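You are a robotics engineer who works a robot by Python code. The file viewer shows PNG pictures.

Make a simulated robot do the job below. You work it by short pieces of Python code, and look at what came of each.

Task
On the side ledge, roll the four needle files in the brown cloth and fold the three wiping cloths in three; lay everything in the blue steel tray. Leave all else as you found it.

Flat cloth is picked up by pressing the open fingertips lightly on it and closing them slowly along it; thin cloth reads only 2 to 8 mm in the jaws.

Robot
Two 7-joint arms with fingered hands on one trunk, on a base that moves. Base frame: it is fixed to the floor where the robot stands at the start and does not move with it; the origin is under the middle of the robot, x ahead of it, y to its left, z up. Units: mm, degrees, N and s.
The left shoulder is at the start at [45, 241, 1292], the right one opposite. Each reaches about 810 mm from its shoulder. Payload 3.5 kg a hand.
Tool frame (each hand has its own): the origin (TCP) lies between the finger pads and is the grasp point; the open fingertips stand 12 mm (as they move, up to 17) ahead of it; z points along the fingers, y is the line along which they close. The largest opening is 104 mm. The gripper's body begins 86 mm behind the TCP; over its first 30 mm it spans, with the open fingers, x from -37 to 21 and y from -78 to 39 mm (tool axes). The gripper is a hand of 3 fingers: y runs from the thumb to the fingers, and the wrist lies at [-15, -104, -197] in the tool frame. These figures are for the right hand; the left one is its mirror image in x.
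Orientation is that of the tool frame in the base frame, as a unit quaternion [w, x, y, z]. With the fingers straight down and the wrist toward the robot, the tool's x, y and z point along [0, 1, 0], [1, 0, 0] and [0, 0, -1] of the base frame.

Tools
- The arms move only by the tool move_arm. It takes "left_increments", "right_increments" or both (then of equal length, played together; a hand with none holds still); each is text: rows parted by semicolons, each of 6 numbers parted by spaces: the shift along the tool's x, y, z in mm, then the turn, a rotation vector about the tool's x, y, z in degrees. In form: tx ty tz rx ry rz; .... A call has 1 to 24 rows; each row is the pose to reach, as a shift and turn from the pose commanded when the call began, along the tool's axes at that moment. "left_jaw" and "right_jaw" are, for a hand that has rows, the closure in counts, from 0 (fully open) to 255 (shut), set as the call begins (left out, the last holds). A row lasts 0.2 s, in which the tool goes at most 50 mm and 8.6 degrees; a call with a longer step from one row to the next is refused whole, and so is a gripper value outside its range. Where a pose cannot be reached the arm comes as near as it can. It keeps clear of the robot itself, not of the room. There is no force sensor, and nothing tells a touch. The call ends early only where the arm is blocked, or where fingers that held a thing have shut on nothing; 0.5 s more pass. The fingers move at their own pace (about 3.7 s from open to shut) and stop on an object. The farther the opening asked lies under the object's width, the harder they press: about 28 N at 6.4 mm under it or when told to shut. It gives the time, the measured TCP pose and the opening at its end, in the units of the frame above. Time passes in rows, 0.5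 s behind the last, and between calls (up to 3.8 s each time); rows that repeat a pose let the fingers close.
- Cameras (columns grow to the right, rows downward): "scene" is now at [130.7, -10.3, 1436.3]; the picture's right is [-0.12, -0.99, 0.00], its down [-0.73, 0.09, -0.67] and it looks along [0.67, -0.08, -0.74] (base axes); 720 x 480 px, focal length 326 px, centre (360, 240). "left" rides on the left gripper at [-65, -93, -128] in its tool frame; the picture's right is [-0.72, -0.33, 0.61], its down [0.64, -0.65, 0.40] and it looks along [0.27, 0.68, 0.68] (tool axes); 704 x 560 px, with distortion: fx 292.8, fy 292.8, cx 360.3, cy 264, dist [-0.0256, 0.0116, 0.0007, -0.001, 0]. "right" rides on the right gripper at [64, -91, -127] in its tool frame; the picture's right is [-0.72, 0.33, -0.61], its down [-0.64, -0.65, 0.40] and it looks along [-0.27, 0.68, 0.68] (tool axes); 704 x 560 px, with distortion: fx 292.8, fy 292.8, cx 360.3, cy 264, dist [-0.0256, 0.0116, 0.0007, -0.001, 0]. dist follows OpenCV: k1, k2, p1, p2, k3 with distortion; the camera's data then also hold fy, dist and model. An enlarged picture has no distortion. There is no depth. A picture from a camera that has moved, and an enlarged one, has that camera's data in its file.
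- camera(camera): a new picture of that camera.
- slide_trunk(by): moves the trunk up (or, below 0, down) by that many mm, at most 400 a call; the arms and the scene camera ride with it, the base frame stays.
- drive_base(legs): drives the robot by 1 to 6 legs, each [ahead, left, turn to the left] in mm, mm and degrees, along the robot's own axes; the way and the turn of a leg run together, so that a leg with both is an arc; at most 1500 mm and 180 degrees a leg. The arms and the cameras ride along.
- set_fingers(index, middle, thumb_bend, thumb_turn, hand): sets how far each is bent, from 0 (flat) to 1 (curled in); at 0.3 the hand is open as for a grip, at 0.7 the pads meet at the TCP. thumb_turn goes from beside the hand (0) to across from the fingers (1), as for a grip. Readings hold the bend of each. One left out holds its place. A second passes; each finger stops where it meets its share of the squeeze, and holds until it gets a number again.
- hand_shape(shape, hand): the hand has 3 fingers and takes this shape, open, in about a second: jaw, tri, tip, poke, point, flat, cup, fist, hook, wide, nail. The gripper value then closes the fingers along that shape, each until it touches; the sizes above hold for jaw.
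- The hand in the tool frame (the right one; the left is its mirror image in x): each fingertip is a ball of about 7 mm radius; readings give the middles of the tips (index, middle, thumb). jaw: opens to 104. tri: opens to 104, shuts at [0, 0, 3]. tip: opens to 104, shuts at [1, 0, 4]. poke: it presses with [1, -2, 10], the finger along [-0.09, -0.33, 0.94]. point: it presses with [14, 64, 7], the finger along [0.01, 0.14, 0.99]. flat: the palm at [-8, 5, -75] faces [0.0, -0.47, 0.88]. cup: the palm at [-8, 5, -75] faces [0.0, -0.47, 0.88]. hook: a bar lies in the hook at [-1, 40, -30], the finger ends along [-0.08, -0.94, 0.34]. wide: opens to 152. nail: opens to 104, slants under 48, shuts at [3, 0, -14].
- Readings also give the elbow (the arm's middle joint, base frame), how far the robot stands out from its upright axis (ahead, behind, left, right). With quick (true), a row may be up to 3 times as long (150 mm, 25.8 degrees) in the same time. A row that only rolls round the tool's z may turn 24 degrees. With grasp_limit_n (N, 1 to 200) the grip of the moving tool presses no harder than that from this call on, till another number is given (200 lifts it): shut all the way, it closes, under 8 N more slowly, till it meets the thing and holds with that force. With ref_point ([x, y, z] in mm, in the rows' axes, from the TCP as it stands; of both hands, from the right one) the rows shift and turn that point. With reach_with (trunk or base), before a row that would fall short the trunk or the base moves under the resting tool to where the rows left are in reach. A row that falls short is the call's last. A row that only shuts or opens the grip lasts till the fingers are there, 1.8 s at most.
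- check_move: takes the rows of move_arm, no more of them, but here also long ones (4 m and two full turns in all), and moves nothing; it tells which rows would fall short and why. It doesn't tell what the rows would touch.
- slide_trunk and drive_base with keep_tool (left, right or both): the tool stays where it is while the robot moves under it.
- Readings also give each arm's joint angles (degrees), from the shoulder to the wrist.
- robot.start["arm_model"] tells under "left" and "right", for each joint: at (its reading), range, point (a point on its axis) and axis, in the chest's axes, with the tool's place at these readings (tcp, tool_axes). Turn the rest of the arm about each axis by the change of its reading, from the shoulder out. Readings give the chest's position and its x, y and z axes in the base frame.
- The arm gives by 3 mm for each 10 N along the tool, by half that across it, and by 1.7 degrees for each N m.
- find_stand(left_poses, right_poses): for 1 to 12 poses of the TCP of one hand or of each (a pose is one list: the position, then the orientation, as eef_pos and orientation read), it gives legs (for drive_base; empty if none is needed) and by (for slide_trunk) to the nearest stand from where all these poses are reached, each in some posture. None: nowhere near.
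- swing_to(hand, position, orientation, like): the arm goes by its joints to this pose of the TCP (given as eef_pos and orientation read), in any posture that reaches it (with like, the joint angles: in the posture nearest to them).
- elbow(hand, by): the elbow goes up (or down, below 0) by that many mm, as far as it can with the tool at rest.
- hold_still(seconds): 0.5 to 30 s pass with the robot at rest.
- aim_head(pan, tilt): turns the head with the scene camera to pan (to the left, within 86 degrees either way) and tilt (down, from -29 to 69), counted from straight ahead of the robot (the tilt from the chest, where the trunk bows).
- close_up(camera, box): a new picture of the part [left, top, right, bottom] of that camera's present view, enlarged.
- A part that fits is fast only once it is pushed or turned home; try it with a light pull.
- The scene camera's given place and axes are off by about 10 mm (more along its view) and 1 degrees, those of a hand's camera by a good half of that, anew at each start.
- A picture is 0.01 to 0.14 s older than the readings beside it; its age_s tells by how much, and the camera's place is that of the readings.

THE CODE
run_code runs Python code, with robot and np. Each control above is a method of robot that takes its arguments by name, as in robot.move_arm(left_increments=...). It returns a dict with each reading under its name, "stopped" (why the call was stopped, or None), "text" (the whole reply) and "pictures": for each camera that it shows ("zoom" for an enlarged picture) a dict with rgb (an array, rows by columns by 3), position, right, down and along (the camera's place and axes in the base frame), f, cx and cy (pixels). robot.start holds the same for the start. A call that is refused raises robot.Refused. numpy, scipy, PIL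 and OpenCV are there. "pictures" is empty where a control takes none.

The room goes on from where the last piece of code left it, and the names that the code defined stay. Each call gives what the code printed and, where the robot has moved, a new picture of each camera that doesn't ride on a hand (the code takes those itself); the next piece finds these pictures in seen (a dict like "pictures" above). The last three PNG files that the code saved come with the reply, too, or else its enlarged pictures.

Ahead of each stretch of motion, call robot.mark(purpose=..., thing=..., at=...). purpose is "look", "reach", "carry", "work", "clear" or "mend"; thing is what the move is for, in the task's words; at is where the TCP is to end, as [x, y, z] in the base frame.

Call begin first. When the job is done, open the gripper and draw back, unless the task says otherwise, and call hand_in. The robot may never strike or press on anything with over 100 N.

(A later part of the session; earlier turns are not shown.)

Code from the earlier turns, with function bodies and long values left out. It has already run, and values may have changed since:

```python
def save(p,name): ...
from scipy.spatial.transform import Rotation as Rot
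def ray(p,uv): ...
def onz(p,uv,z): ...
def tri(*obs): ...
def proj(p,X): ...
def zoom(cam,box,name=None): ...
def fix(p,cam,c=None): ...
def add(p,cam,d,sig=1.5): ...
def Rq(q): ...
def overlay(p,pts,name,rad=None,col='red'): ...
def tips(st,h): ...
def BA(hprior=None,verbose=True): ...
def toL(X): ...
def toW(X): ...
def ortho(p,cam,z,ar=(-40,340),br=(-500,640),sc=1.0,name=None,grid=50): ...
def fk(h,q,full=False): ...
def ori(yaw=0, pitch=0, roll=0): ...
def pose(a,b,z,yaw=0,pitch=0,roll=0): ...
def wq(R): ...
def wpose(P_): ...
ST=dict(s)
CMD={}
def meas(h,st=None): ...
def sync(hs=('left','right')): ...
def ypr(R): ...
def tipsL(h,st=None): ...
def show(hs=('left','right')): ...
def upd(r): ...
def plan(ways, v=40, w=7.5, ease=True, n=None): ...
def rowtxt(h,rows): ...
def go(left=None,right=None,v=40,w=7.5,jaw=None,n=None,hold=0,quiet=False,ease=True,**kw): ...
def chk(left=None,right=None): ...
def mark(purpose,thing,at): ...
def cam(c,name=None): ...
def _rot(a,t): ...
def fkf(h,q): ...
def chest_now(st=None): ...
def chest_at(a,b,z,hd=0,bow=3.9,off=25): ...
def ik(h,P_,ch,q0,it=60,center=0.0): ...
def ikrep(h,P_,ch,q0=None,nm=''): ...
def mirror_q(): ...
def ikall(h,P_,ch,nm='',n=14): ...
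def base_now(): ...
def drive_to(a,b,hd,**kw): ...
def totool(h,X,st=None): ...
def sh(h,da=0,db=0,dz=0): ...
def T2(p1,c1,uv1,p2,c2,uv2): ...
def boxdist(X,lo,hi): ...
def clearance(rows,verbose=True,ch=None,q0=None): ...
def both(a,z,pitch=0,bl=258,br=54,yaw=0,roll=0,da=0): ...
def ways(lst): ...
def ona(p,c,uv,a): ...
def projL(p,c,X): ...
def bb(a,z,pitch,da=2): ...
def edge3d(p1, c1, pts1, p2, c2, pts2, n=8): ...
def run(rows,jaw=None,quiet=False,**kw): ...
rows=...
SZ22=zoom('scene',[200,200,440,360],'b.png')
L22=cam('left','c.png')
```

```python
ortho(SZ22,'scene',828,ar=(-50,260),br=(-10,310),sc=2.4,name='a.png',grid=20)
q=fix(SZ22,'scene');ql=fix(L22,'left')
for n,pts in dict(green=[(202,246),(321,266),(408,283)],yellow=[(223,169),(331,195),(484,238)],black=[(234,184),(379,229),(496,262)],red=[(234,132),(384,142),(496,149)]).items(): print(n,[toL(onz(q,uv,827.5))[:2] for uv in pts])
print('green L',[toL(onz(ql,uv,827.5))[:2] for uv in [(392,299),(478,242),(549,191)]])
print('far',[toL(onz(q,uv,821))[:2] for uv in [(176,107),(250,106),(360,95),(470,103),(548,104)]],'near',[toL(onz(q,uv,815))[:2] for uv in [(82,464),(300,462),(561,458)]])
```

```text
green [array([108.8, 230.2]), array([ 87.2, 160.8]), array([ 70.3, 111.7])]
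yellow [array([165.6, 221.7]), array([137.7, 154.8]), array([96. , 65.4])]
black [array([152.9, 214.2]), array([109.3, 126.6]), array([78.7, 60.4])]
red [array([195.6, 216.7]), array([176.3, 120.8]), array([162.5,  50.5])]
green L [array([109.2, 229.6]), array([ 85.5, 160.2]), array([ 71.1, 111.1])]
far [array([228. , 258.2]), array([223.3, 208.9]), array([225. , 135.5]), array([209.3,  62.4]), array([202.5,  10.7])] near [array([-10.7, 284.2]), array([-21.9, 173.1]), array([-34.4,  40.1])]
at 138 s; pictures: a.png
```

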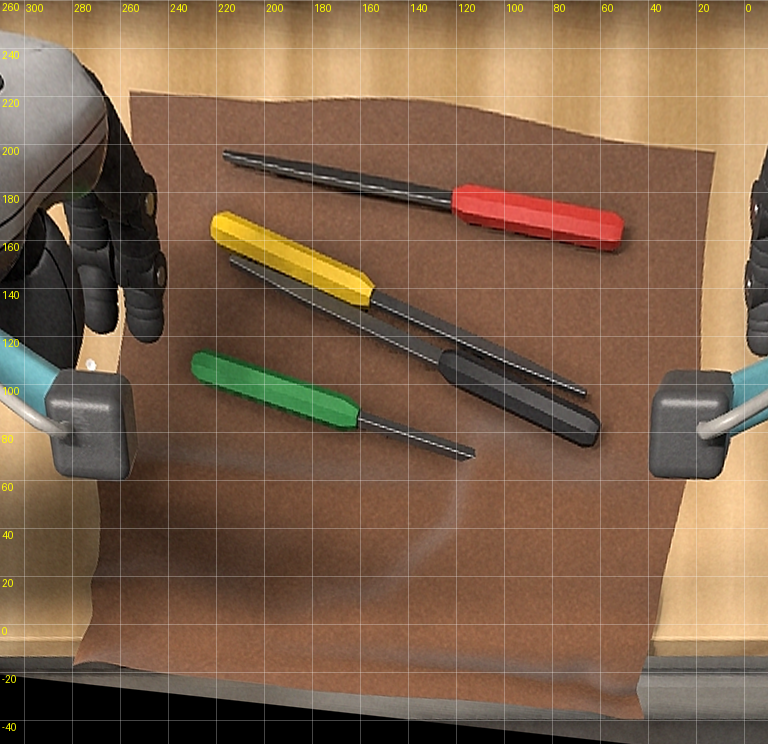

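```python
def shut(hs,limit=None,jaw=255,maxrows=3):
    hs=[hs] if isinstance(hs,str) else hs
    kw={} if limit is None else dict(grasp_limit_n=limit)
    w=max(ST[h+'_grip_width'] for h in hs);nrows=int(np.ceil((w+8)/28/0.2))-1
    run({h:[CMD[h]]*nrows for h in hs},{h:jaw for h in hs},True,**kw)
    for h in hs: print(h,'w',ST[h+'_grip_width'],'tips y',[t[1] for t in ST[h+'_fingertips']])
mark('mend','green needle file',[93,180,835])
rows=plan({'left':[pose(92,182,860,-18),pose(92.7,179.5,835.2,-18)]},v=[30,10]);clearance(rows);run(rows,jaw={'left':185})
zoom('left',[280,200,560,430],'a.png')
shut('left',12)
d=np.array([0.31,0.95,0])
go(left=[(CMD['left'][0]+d*30+[0,0,1],CMD['left'][1]),(CMD['left'][0]+d*62+[0,0,3],CMD['left'][1])],v=10)
zoom('left',[280,130,640,430],'b.png');SZ23=zoom('scene',[200,200,440,360],'c.png')
```

```text
left ikerr 0.0 {'ledge': (34, 'knuckle', 5)} q [ 74.  33. -85. 114.  33. -74.  67.] elbow [ -77.  496. 1041.] j6min -80 j4max 124
left tcp [ 93.4 180.2 835. ] ypr [-17.7   0.2   0.3] err [ 0.7  0.7 -0.2] w 29.7 elbow [ -77.8  494.8 1041. ] q [74.1, 33.1, -84.9, 114.2, 32.9, -74.1, 66.8]
left w 6.4 tips y [8.3, 9.3, -12.8]
left tcp [113.3 239.5 837.8] ypr [-17.7   0.2   0.3] err [ 1.4  1.1 -0.4] w 5.3 elbow [-102.   537.5 1054. ] q [74.1, 42.6, -82.8, 114.0, 37.1, -67.0, 59.6]
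at 144 s; pictures: scene, a.png, b.png, c.png
```

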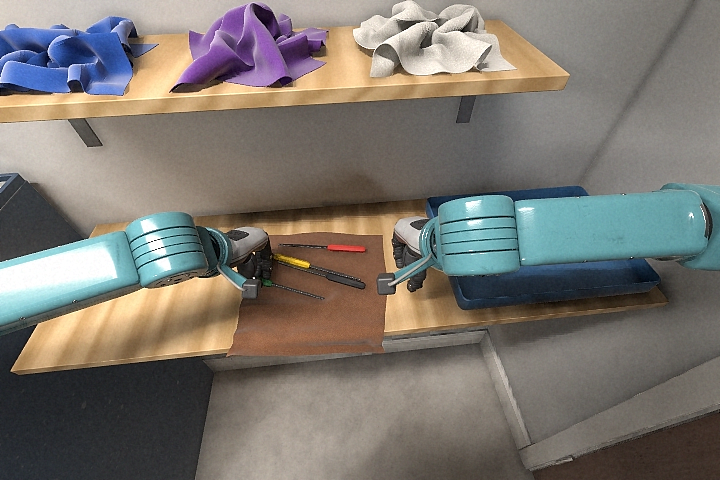

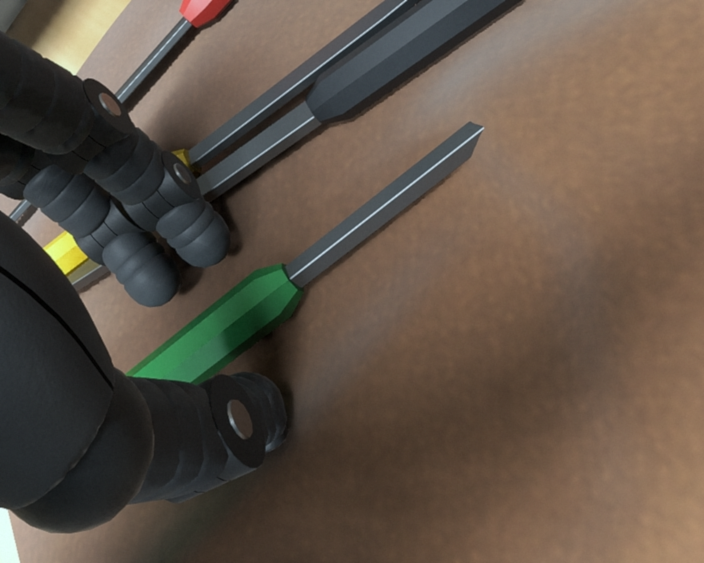

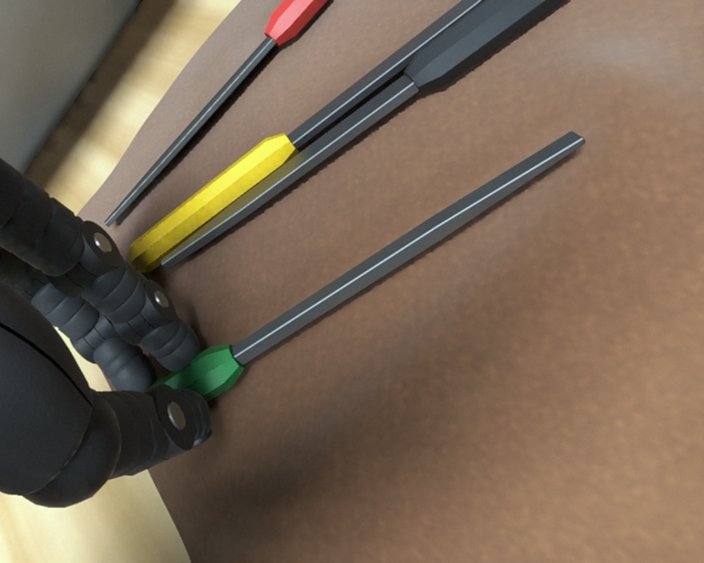

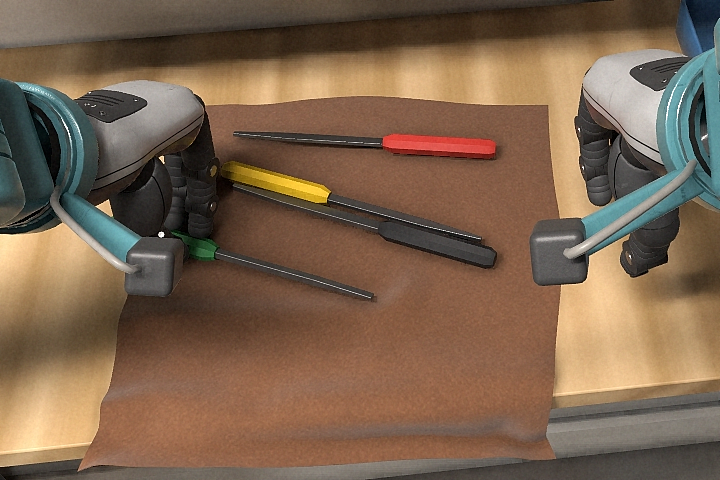

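```python
mark('mend','black and yellow needle files',[126,74,836])
rows=plan({'left':[pose(108,244,856,-14),pose(104,250,862,-4),pose(104,250,862,-2)],'right':[pose(80,50,872,4),pose(88,75,856,4),pose(89,75,835.6,4)]},v=[30,25,10]);clearance(rows);run(rows)
go(right=[pose(126,72,835.6,4)],v=8)
go(right=[pose(122,70,858,4),pose(120,-5,880,4)],v=[14,35])
L24=cam('left','a.png');SZ24=zoom('scene',[200,200,440,360],'b.png')
```

```text
left ikerr 0.0 {'ledge': (43, 'knuckle', 0)} q [ 75.  41. -80. 119.  35. -82.  75.] elbow [ -96.  532. 1056.] j6min -82 j4max 119
right ikerr 0.0 {'ledge': (35, 'knuckle', 6)} q [ 81.  24. -93. 112.  33. -84.  88.] elbow [ -48. -224. 1060.] j6min -87 j4max 127
left tcp [104.6 251.  862.1] ypr [-2.1 -0.2 -0. ] err [0.6 1.  0.1] w 5.3 elbow [ -95.1  532.5 1059. ] q [75.7, 41.5, -81.2, 118.9, 35.2, -81.8, 75.4]
right tcp [ 88.7  76.  834.8] ypr [ 3.8 -0.2 -0.2] err [-0.3  1.  -0.8] w 31.4 elbow [ -47.5 -221.7 1058. ] q [80.4, 23.8, -92.6, 111.3, 32.8, -84.5, 87.7]
right tcp [126.6  72.7 835.4] ypr [ 3.8 -0.1 -0.1] err [ 0.6  0.7 -0.2] w 31.4 elbow [ -43.9 -219.1 1065. ] q [81.8, 23.1, -92.0, 103.4, 35.1, -78.9, 83.0]
right tcp [119.7  -3.8 879.7] ypr [ 3.9 -0.1 -0.1] err [-0.3  1.2 -0.3] w 31.4 elbow [ -70.6 -291.4 1094. ] q [86.1, 38.3, -89.1, 115.6, 41.0, -78.6, 78.1]
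at 149 s; pictures: scene, a.png, b.png
```

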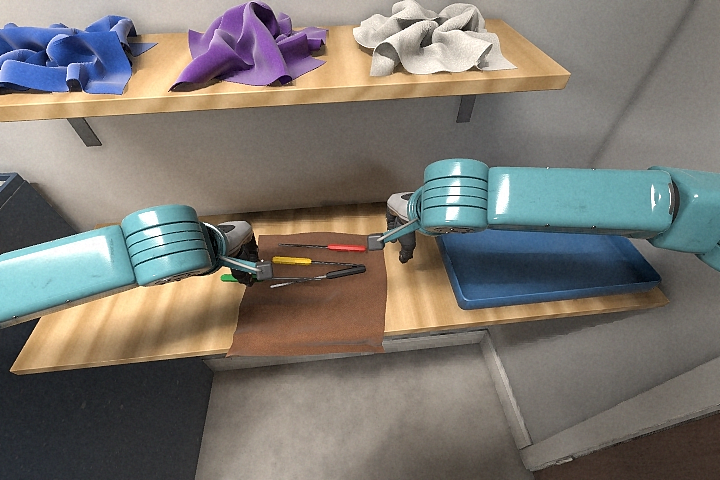

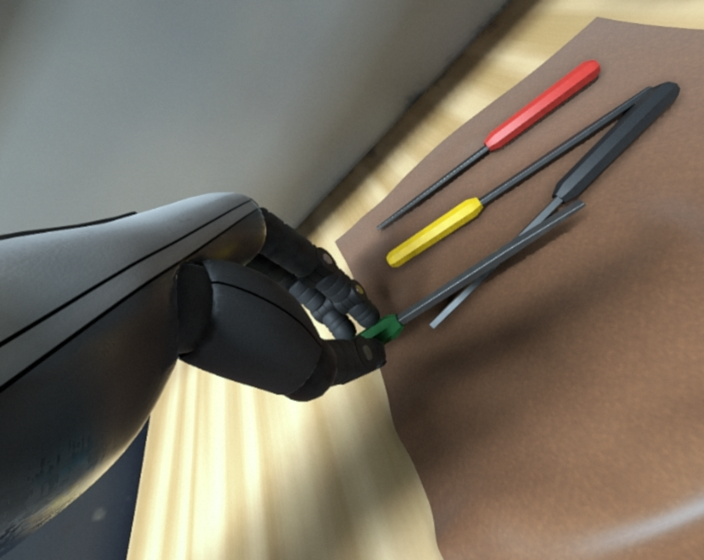

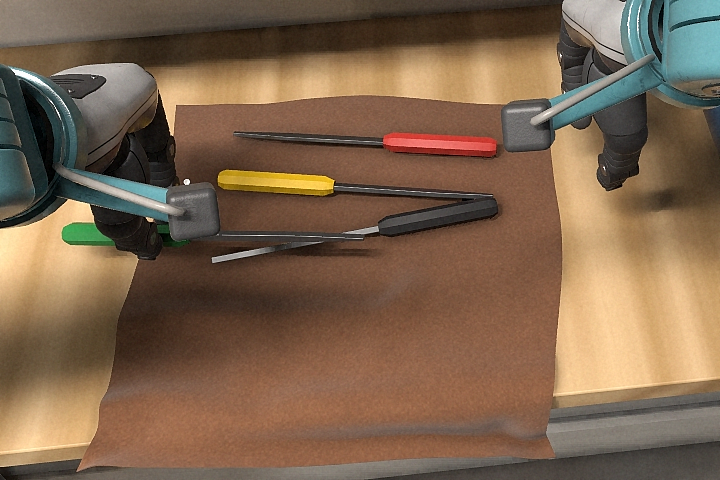

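```python
gt,e=T2(SZ24,'scene',(364,237),L24,'left',(582,205));gm=edge3d(L24,'left',[(410,315)],SZ24,'scene',[(150,233),(364,237)])[0];print(gt,e,gm)
gd=np.degrees(np.arctan2(*(gm[:3]-gt)[[1,0]]));print(gd)
yg=-2+(84-gd)
mark('carry','green needle file',[110,172,837])
go(left=[pose(80,176,858,yg),pose(80,172,837,yg)],v=[30,10])
go(left=[pose(110,170,836.5,yg)],v=8)
L25=cam('left','a.png');SZ25=zoom('scene',[200,200,440,360],'b.png')
```

```text
[ 85.8 133.7 853.8] 0.4399741179593755 [ 91.5 221.1 863.5   0. ]
86.28573882370597
left tcp [ 80.6 172.8 836.5] ypr [-3.9 -0.   0. ] err [ 0.6  0.8 -0.5] w 5.3 elbow [ -68.8  470.9 1032. ] q [73.1, 28.1, -85.1, 115.6, 28.9, -87.4, 81.7]
left tcp [110.7 170.4 836.3] ypr [-3.9 -0.2 -0. ] err [ 0.7  0.4 -0.2] w 5.3 elbow [ -64.6  463.5 1035. ] q [74.0, 26.5, -83.8, 108.9, 30.5, -83.6, 77.9]
at 152 s; pictures: scene, a.png, b.png
```

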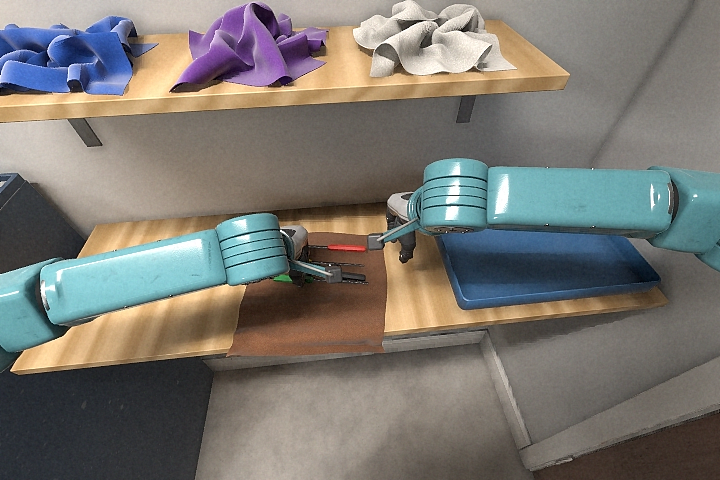

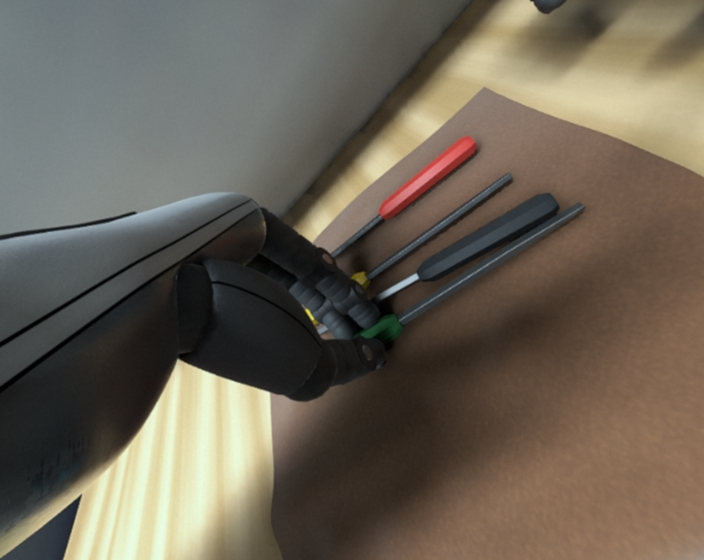

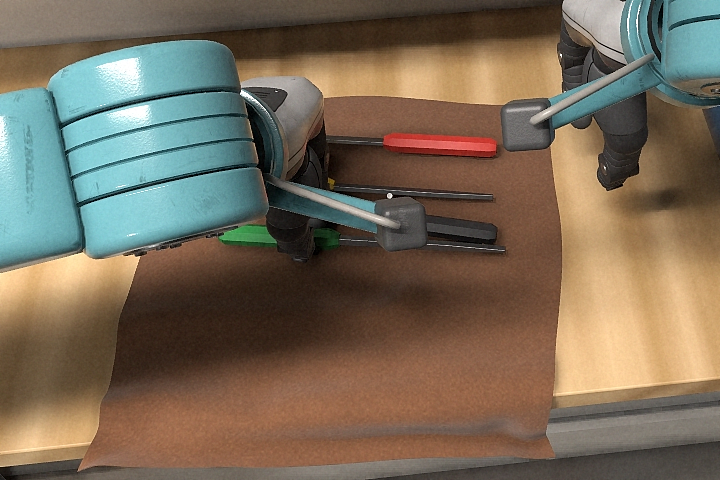

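```python
mark('clear','green needle file',[110,175,865])
go(left=sh('left',-7,0,0.5),n=2,hold=1,jaw={'left':200},quiet=True)
mark('reach','brown cloth',[201,243,832])
rows=plan({'left':[sh('left',0,0,22),pose(165,225,866,-6),pose(201,243,850,-6,-0.7)],'right':[sh('right',5,3,0),pose(155,18,870,-3),pose(178.5,29,850,-6,-0.7)]},v=[14,35,25]);clearance(rows);run(rows)
L26=cam('left','a.png');R26=cam('right','b.png');SZ26=zoom('scene',[200,200,440,360],'c.png')
```

```text
left ikerr 0.0 {'shelf': (34, 'wrist', 4)} q [ 78.  32. -80.  93.  42. -68.  59.] elbow [ -67.  492. 1061.] j6min -87 j4max 112
right ikerr 0.0 {'shelf': (41, 'wrist', 4)} q [ 84.  25. -89.  95.  39. -78.  82.] elbow [ -43. -227. 1078.] j6min -80 j4max 115
left tcp [201.8 244.4 849.5] ypr [-5.8 -0.8  0.3] err [ 0.8  1.4 -0.5] w 19.9 elbow [ -66.2  491.7 1063. ] q [78.8, 32.3, -80.5, 92.4, 41.8, -68.2, 59.0]
right tcp [178.8  29.9 849.8] ypr [-5.9 -0.7 -0.2] err [ 0.3  0.9 -0.2] w 31.4 elbow [ -42.8 -226.  1075. ] q [83.5, 24.6, -88.4, 94.5, 38.9, -78.9, 81.2]
at 155 s; pictures: scene, a.png, b.png, c.png
```

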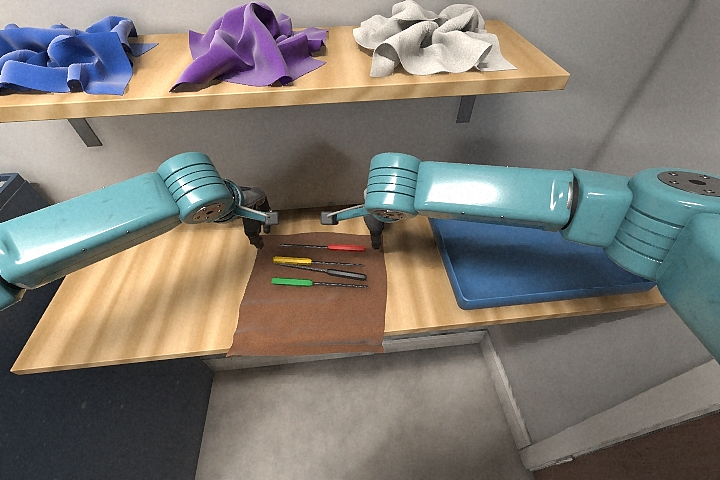

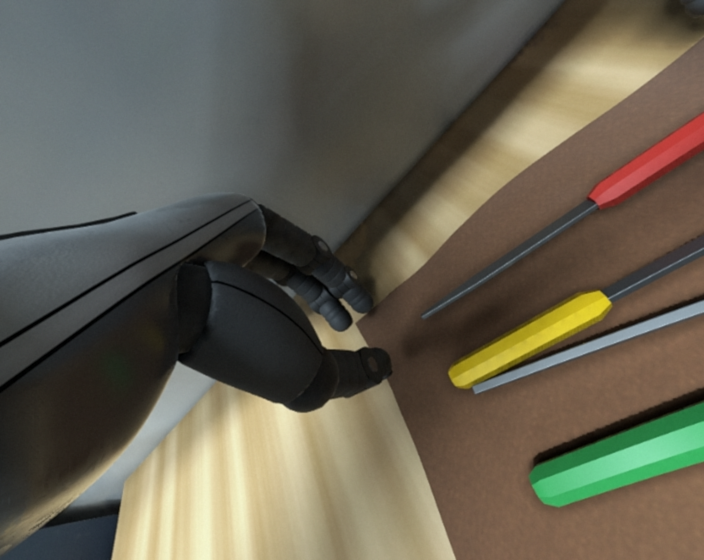

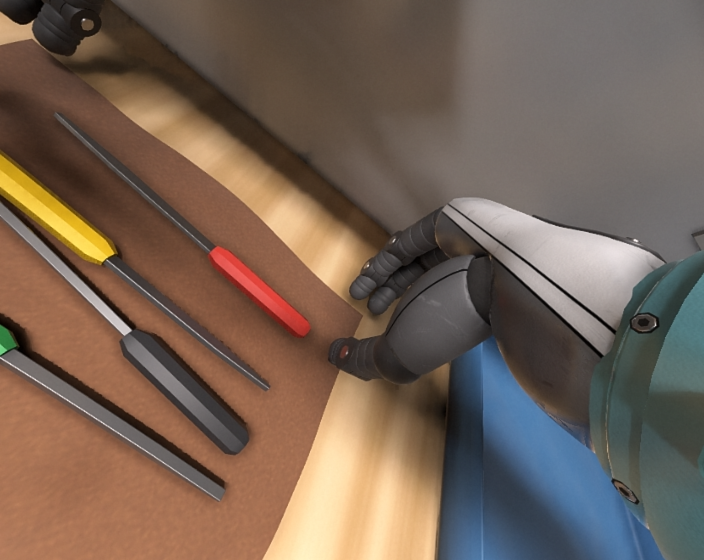

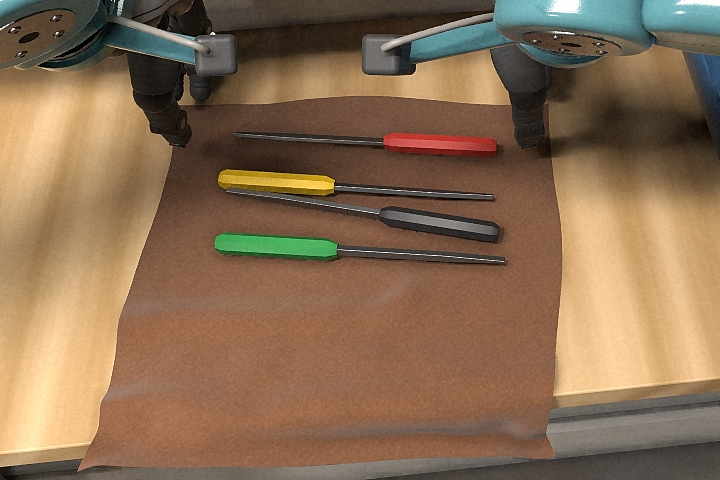

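```python
cl=toL(onz(fix(L26,'left'),(357,320),821));cr=toL(onz(fix(R26,'right'),(363,318),821));print(cl,cr)
print([toL(onz(fix(L26,'left'),uv,821))[:2] for uv in [(400,285),(393,390)]],[toL(onz(fix(R26,'right'),uv,821))[:2] for uv in [(310,270),(335,380)]])
go(left=pose(cl[0]-28,cl[1]-19,831.1,-6,-0.5),right=pose(cr[0]-25,cr[1]+19,831.0,-6,-0.5),v=7,jaw={'left':178,'right':178})
print(tipsL('left'),tipsL('right'))
shut(['left','right'],20)
zoom('left',[280,200,540,430],'a.png')
mark('work','brown cloth',[114,243,850])
go(left=sh('left',-8,0,24),right=sh('right',-8,0,24),v=10)
zoom('scene',[200,200,440,360],'b.png');zoom('right',[150,200,430,430],'c.png')
```

```text
[231.2 255.6 821. ] [201.6  10.  821. ]
[array([226.7, 216.5]), array([177.4, 256.8])] [array([210.1,  63.4]), array([150.4,  16.6])]
left tcp [203.9 237.4 832.6] ypr [-5.6 -0.5  0.3] err [0.7 0.8 1.5] w 29.7 elbow [ -65.8  483.6 1053. ] q [77.1, 30.6, -80.9, 90.0, 39.6, -66.6, 59.7]
right tcp [176.8  29.9 832.5] ypr [-5.9 -0.5 -0.2] err [0.3 0.9 1.5] w 32.2 elbow [ -46.1 -224.5 1065. ] q [81.5, 24.3, -89.1, 93.7, 36.6, -77.5, 82.0]
[[224.4 229.7 828.7]
 [228.6 245.6 828.2]
 [180.9 239.2 829.2]] [[200.5  32.5 829. ]
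 [197.4  16.7 829.3]
 [153.5  32.  829.2]]
left w 0.0 tips y [3.5, 0.5, -7.4]
right w 0.0 tips y [2.1, 0.0, -3.4]
left tcp [195.6 237.7 854.8] ypr [-5.6 -0.6  0.3] err [ 0.4  1.1 -0.3] w 0.0 elbow [ -66.   490.7 1062. ] q [78.5, 32.1, -79.7, 94.2, 40.9, -70.2, 60.2]
right tcp [168.3  29.4 855. ] ypr [-5.9 -0.7 -0.2] err [-0.3  0.4 -0. ] w 0.0 elbow [ -43.9 -231.3 1078. ] q [83.9, 25.6, -88.7, 97.7, 39.0, -80.5, 82.7]
at 161 s; pictures: scene, a.png, b.png, c.png
```

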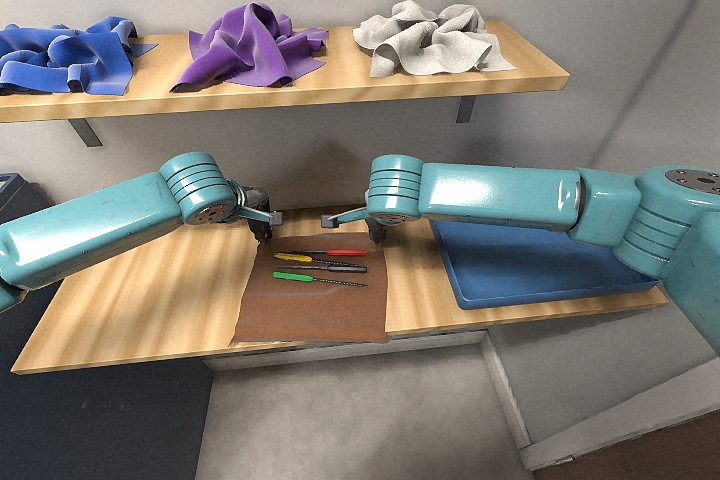

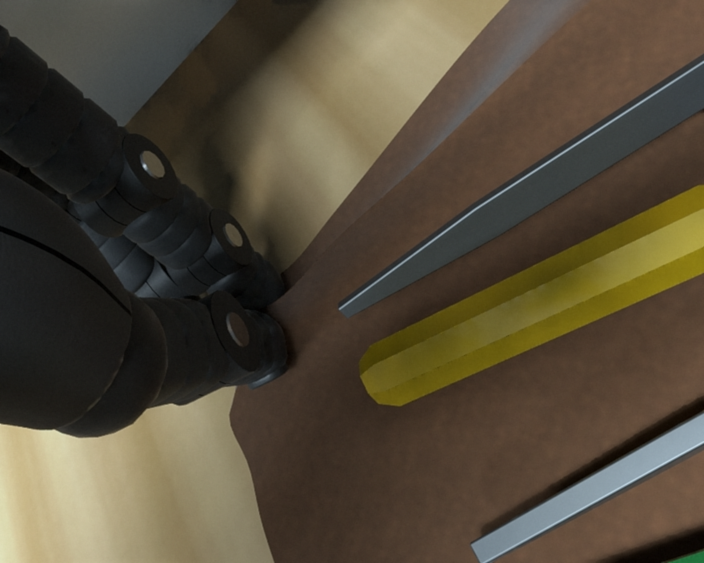

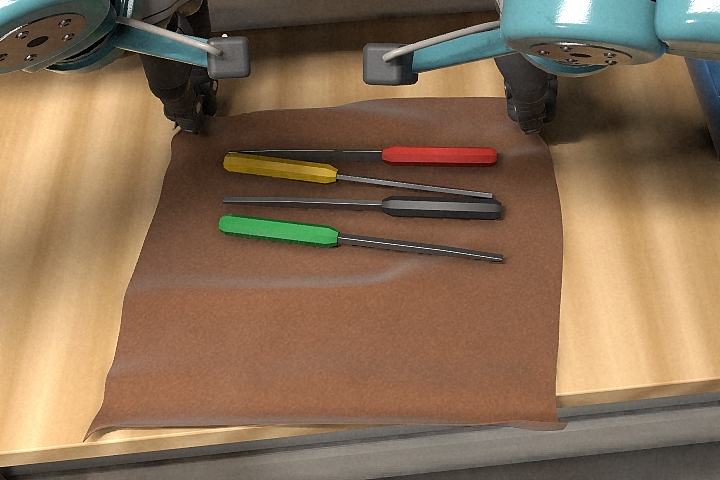

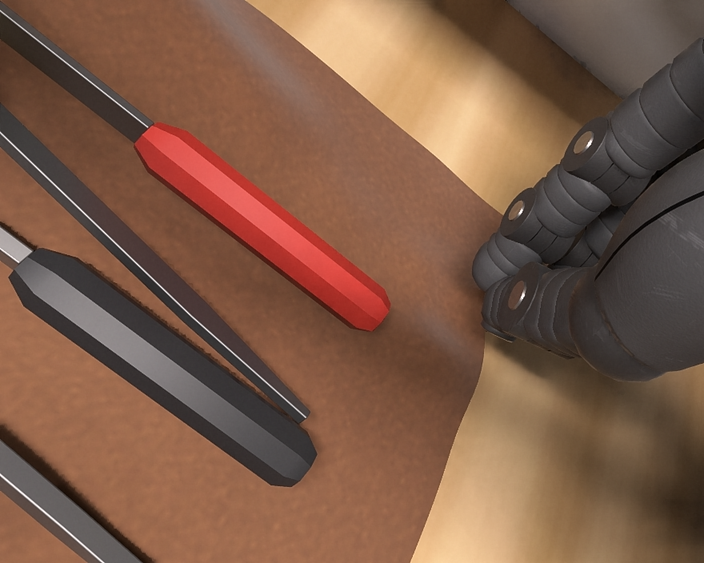

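```python
rows=plan({'left':[pose(182,236,880,-6,4),pose(160,238,894,-6,14)],'right':[pose(157,29,880,-6,4),pose(137,32,894,-6,14)]},v=11);clearance(rows);run(rows)
SZ27=zoom('scene',[200,200,440,360],'a.png');L27=cam('left','b.png');R27=cam('right','c.png')
```

```text
left ikerr 0.0 {'shelf': (29, 'wrist', 1)} q [ 76.  40. -80. 116.  23. -74.  74.] elbow [ -92.  528. 1058.] j6min -74 j4max 116
right ikerr 0.0 {'shelf': (44, 'wrist', 0)} q [ 85.  28. -93. 116.  23. -92.  95.] elbow [ -49. -244. 1082.] j6min -92 j4max 116
left tcp [160.1 238.5 893.9] ypr [-5.8 13.8  0.1] err [ 0.1  0.5 -0.1] w 0.0 elbow [ -90.4  528.2 1060. ] q [76.4, 40.4, -80.9, 116.0, 23.2, -74.5, 74.0]
right tcp [137.3  32.5 893.8] ypr [-5.8 14.  -0. ] err [ 0.3  0.5 -0.2] w 0.0 elbow [ -47.9 -244.1 1083. ] q [85.2, 28.2, -92.8, 115.7, 23.4, -91.4, 95.1]
at 164 s; pictures: scene, a.png, b.png, c.png
```

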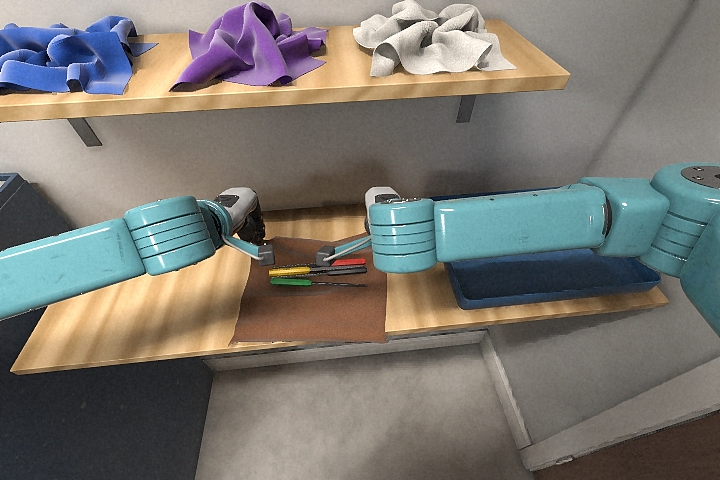

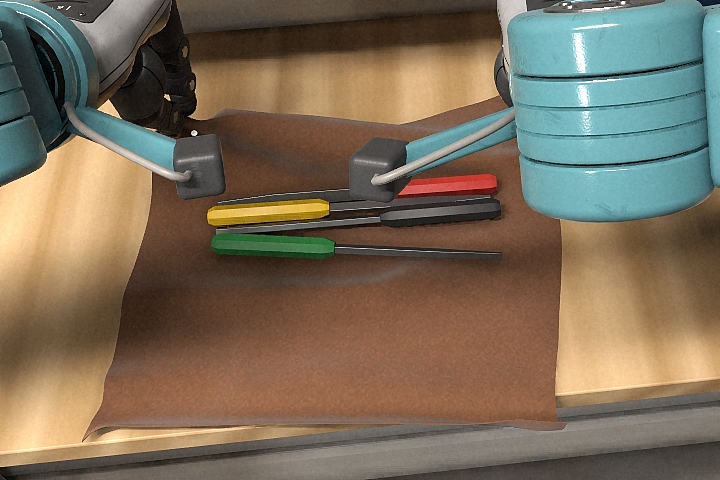

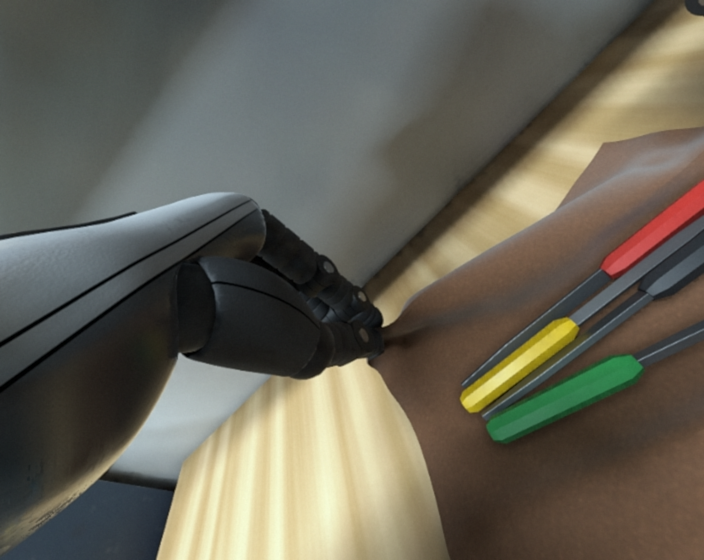

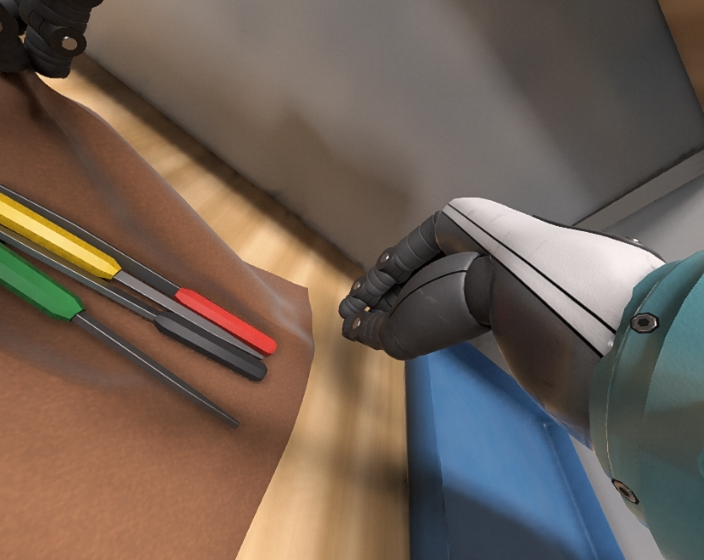

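```python
RZ27=zoom('right',[200,230,350,400],'a.png');LZ27=zoom('left',[530,100,704,260],'b.png')
print(T2(R27,'right',(308,288),L27,'left',(603,142)))
q=fix(R27,'right')
print([toL(onz(q,uv,821))[:2] for uv in [(308,288),(243,262),(314,345),(300,420)]],'red end',toL(onz(q,(270,346),828)))
print(ST['left_fingertips'],ST['right_fingertips'])
```

```text
(array([213.3,  42.6, 823.5]), np.float64(0.09107586615618243))
[array([215.9,  41.6]), array([197.1, 103. ]), array([163.1,  19.8]), array([103.9,  15.3])] red end [137.   56.7 828. ]
[[-6.9, 3.5, 5.3], [11.0, 0.4, 2.4], [-0.9, -7.4, 3.5]] [[7.2, 3.7, 4.0], [-11.5, 2.7, 3.3], [-1.0, -4.7, 1.5]]
at 165 s; pictures: a.png, b.png
```

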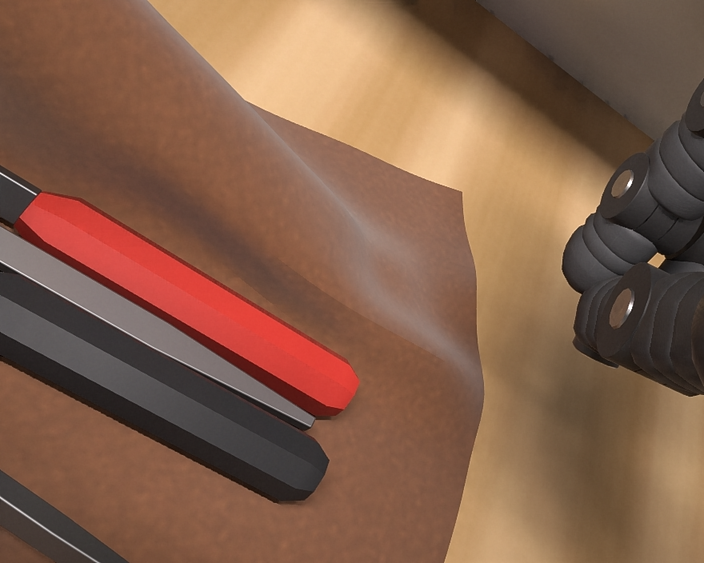

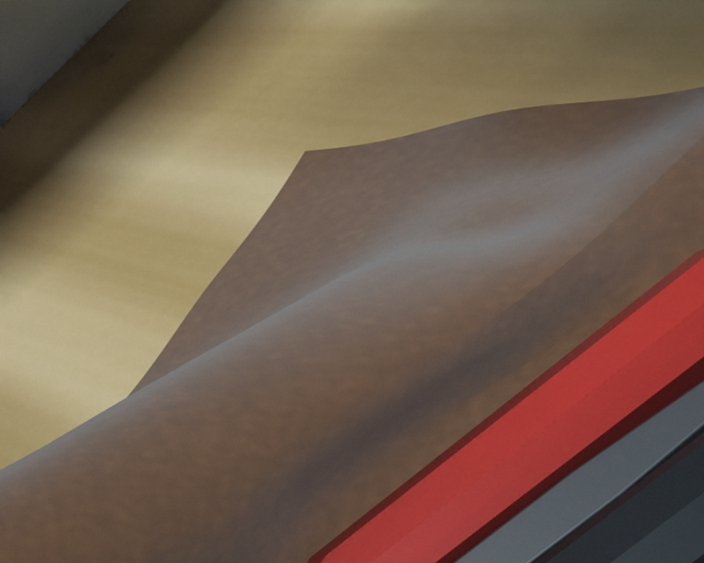

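```python
def posew(a,b,z,yaw=0,wp=0,wr=0,pitch=0,roll=0):
    # yaw (and own pitch/roll) first, then a turn wp about the ledge's long axis and wr about its depth axis
    return (np.array([a,b,z],float),Rot.from_euler('y',-wp,degrees=True)*Rot.from_euler('x',wr,degrees=True)*ori(yaw,pitch,roll))
mark('mend','brown cloth',[190,72,832])
rows=plan({'right':[pose(170,45,876,50,5),pose(190,72,858,96),pose(190,72,831,96)]},v=[30,30,9]);clearance(rows);run(rows,jaw={'right':160})
print(tipsL('right'))
zoom('left',[500,80,704,260],'a.png')
shut('right',20)
zoom('left',[500,80,704,260],'b.png')
rows=plan({'right':[posew(178,62,858,96,8)]},v=10);clearance(rows);run(rows)
print(ST['right_fingertips'])
zoom('left',[440,40,704,300],'c.png')
```

```text
right ikerr 0.0 {'shelf': (23, 'fore', 12), 'ledge': (30, 'knuckle', 17), 'wall': (34, 'wrist', 14)} q [ 86.  12. -90.  45. 118. -64. -73.] elbow [ -25. -161. 1085.] j6min -87 j4max 116
right tcp [190.4  73.4 832.6] ypr [96.  -0.1 -0. ] err [0.4 1.4 1.6] w 38.6 elbow [ -26.5 -158.5 1081. ] q [85.1, 11.4, -86.2, 44.8, 114.7, -65.8, -72.7]
[[181.9  99.4 828.1]
 [198.9 100.4 828.2]
 [192.9  45.3 829.6]]
right w 0.0 tips y [10.8, 1.1, -2.3]
right ikerr 0.0 {'shelf': (31, 'fore', 4), 'ledge': (34, 'knuckle', 0), 'wall': (40, 'wrist', 0)} q [ 88.  23. -89.  68. 108. -56. -63.] elbow [ -36. -219. 1096.] j6min -64 j4max 68
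right tcp [177.9  64.1 857.9] ypr [95.7 -0.8 -8.1] err [-0.1  2.1 -0.1] w 0.0 elbow [ -34.9 -218.6 1100. ] q [88.8, 23.1, -90.7, 68.8, 109.7, -54.5, -62.5]
[[7.5, 10.8, 3.9], [-12.6, 0.1, 2.5], [1.8, -1.3, 2.2]]
at 174 s; pictures: scene, a.png, b.png, c.png
```

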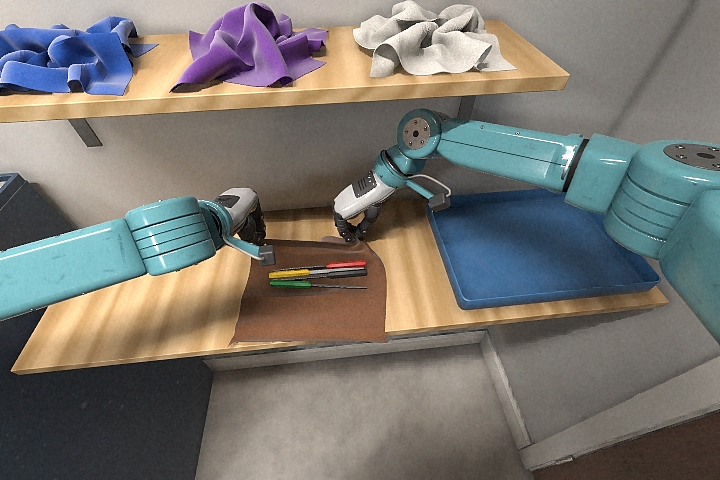

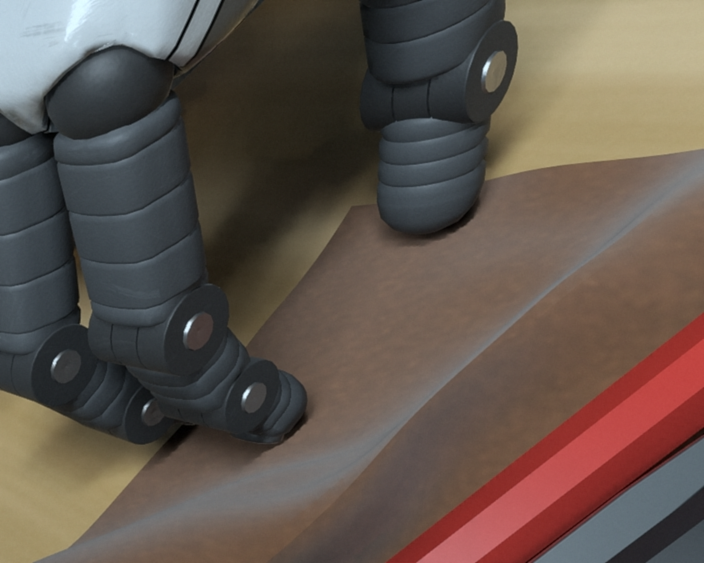

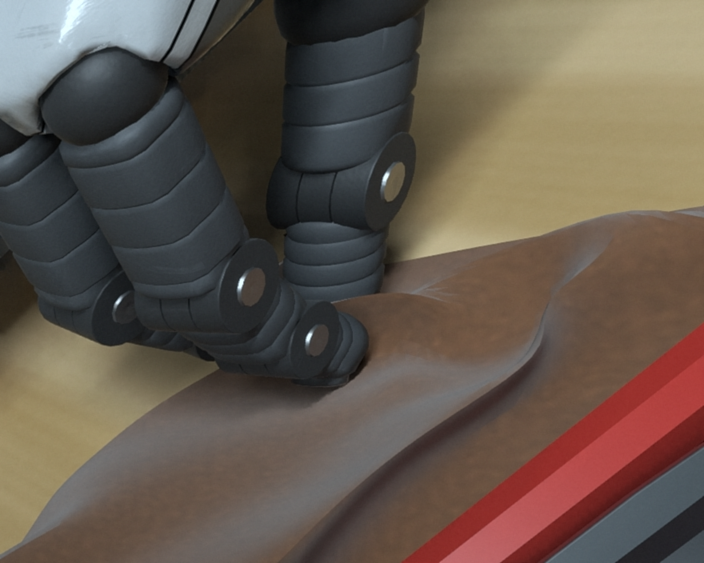

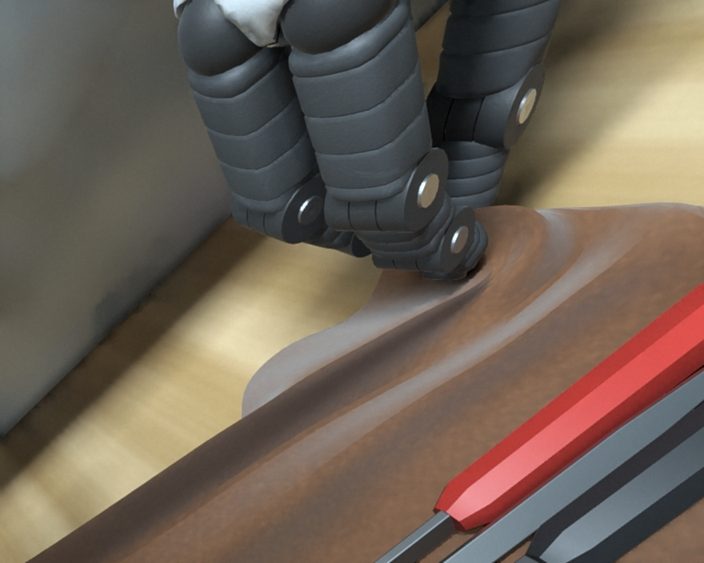

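```python
mark('work','brown cloth',[100,236,852])
rows=plan({'left':[pose(156,236,893,-6,15),pose(128,236,882,-6,20),pose(101,236,853,-6,25)],'right':[posew(152,64,884,96,18),posew(120,65,880,96,24),posew(92,64,853,96,28)]},v=11);clearance(rows);run(rows)
SZ28=zoom('scene',[200,200,440,360],'a.png');L28=cam('left','b.png');R28=cam('right','c.png')
```

```text
left ikerr 0.0 {'cab': (29, 'elbow', 10)} q [ 64.  44. -88. 127.  -7. -78.  87.] elbow [-128.  543. 1017.] j6min -78 j4max 127
right ikerr 0.0 {'shelf': (9, 'wrist', 3)} q [  91.   39. -102.  112.   60.  -36.  -19.] elbow [ -69. -293. 1109.] j6min -53 j4max 112
left tcp [101.2 236.5 852.5] ypr [-5.8 24.8  0.2] err [ 0.2  0.5 -0.5] w 0.0 elbow [-127.2  542.4 1016. ] q [64.2, 43.9, -88.4, 127.6, -6.2, -78.4, 86.6]
right tcp [ 92.   64.9 852.3] ypr [ 95.1  -2.9 -27.6] err [ 0.   0.9 -0.7] w 0.0 elbow [ -67.4 -291.9 1111. ] q [91.3, 38.3, -102.3, 112.4, 60.1, -36.1, -18.7]
at 177 s; pictures: scene, a.png, b.png, c.png
```

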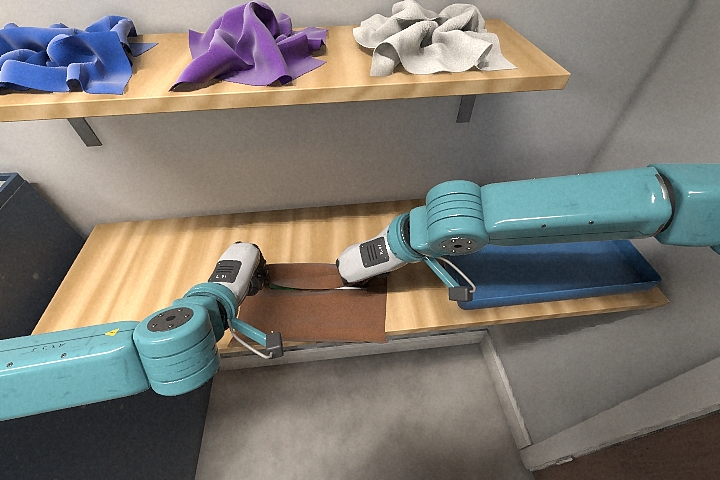

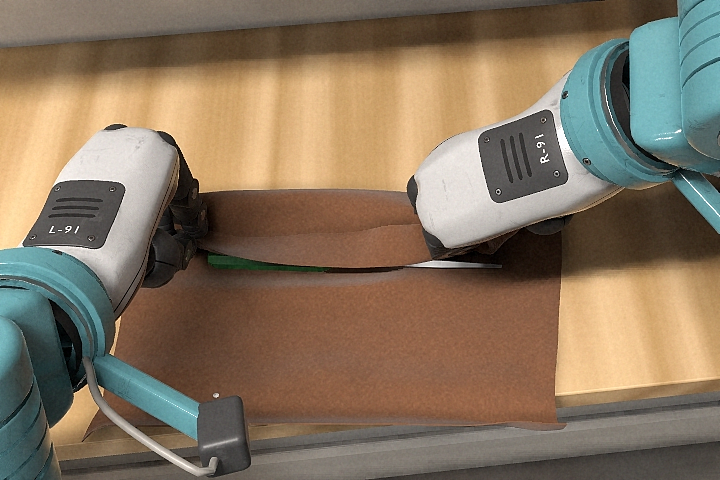

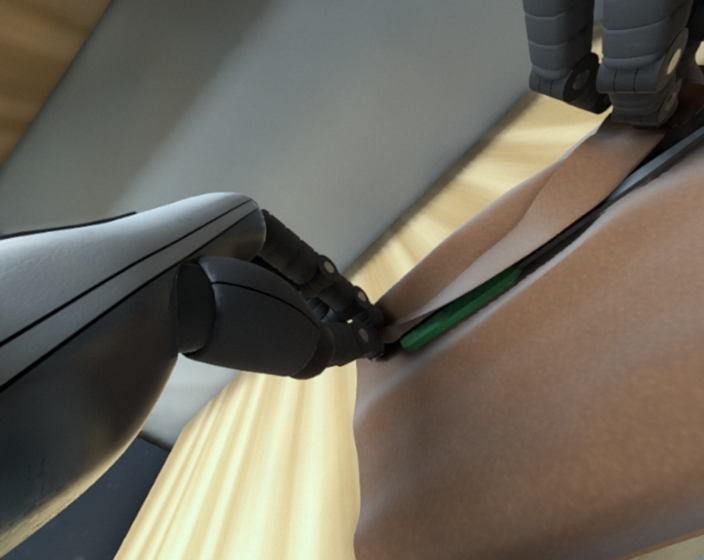

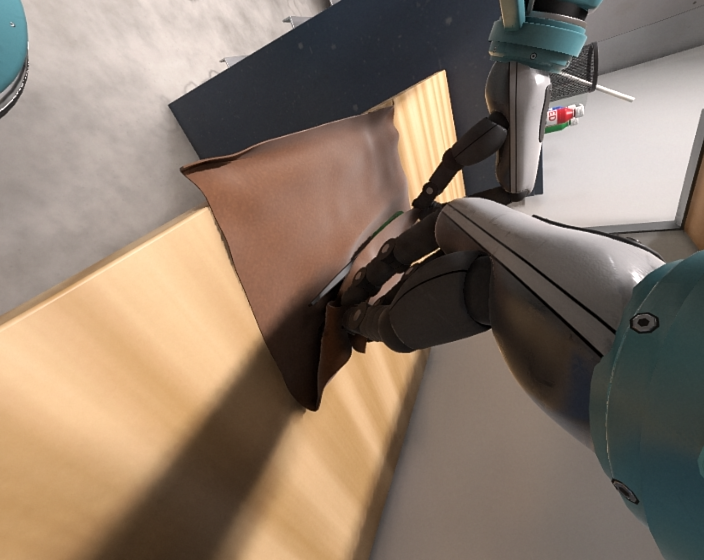

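```python
go(left=pose(88,236,845,-6,30),right=posew(79,65,846,96,32),v=7)
zoom('scene',[200,200,440,360],'a.png')
mark('clear','brown cloth',[80,260,885])
go(left=CMD['left'],right=CMD['right'],n=1,hold=3,jaw={'left':190,'right':190},quiet=True)
rows=plan({'left':[pose(86,237,868,-6,30),pose(62,262,885,-6,28)],'right':[posew(78,64,868,96,32),pose(60,35,890,20,25)]},v=[14,30]);clearance(rows);run(rows)
SZ29=zoom('scene',[200,210,440,370],'b.png');L29=cam('left','c.png');R29=cam('right')
```

```text
left tcp [ 89.  236.7 844.9] ypr [-5.8 29.9  0.2] err [ 1.   0.7 -0.1] w 0.0 elbow [-139.7  544.5 1003. ] q [59.9, 44.4, -90.7, 128.6, -17.4, -79.2, 89.7]
right tcp [ 79.6  65.4 845.9] ypr [ 94.9  -3.3 -32.1] err [ 0.6  0.4 -0.1] w 0.0 elbow [ -75.5 -298.3 1093. ] q [86.7, 39.9, -100.6, 117.4, 46.3, -38.6, -11.6]
left ikerr 0.0 {'cab': (14, 'elbow', 13)} q [ 63.  52. -89. 140. -11. -83.  87.] elbow [-154.  574. 1028.] j6min -83 j4max 140
right ikerr 0.0 {} q [ 51.  43. -72. 137.  -2. -74.  66.] elbow [-151. -312.  981.] j6min -74 j4max 137
left tcp [ 62.6 262.3 884.5] ypr [-5.8 27.9  0.1] err [ 0.6  0.3 -0.5] w 27.4 elbow [-153.4  572.6 1029. ] q [62.5, 51.7, -88.6, 139.8, -10.8, -82.7, 86.9]
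right tcp [ 59.7  35.7 889.7] ypr [19.9 25.   0.1] err [-0.3  0.7 -0.3] w 26.3 elbow [-151.3 -311.7  981. ] q [51.3, 42.7, -71.7, 136.9, -2.0, -74.3, 66.5]
at 183 s; pictures: scene, a.png, b.png, c.png
```

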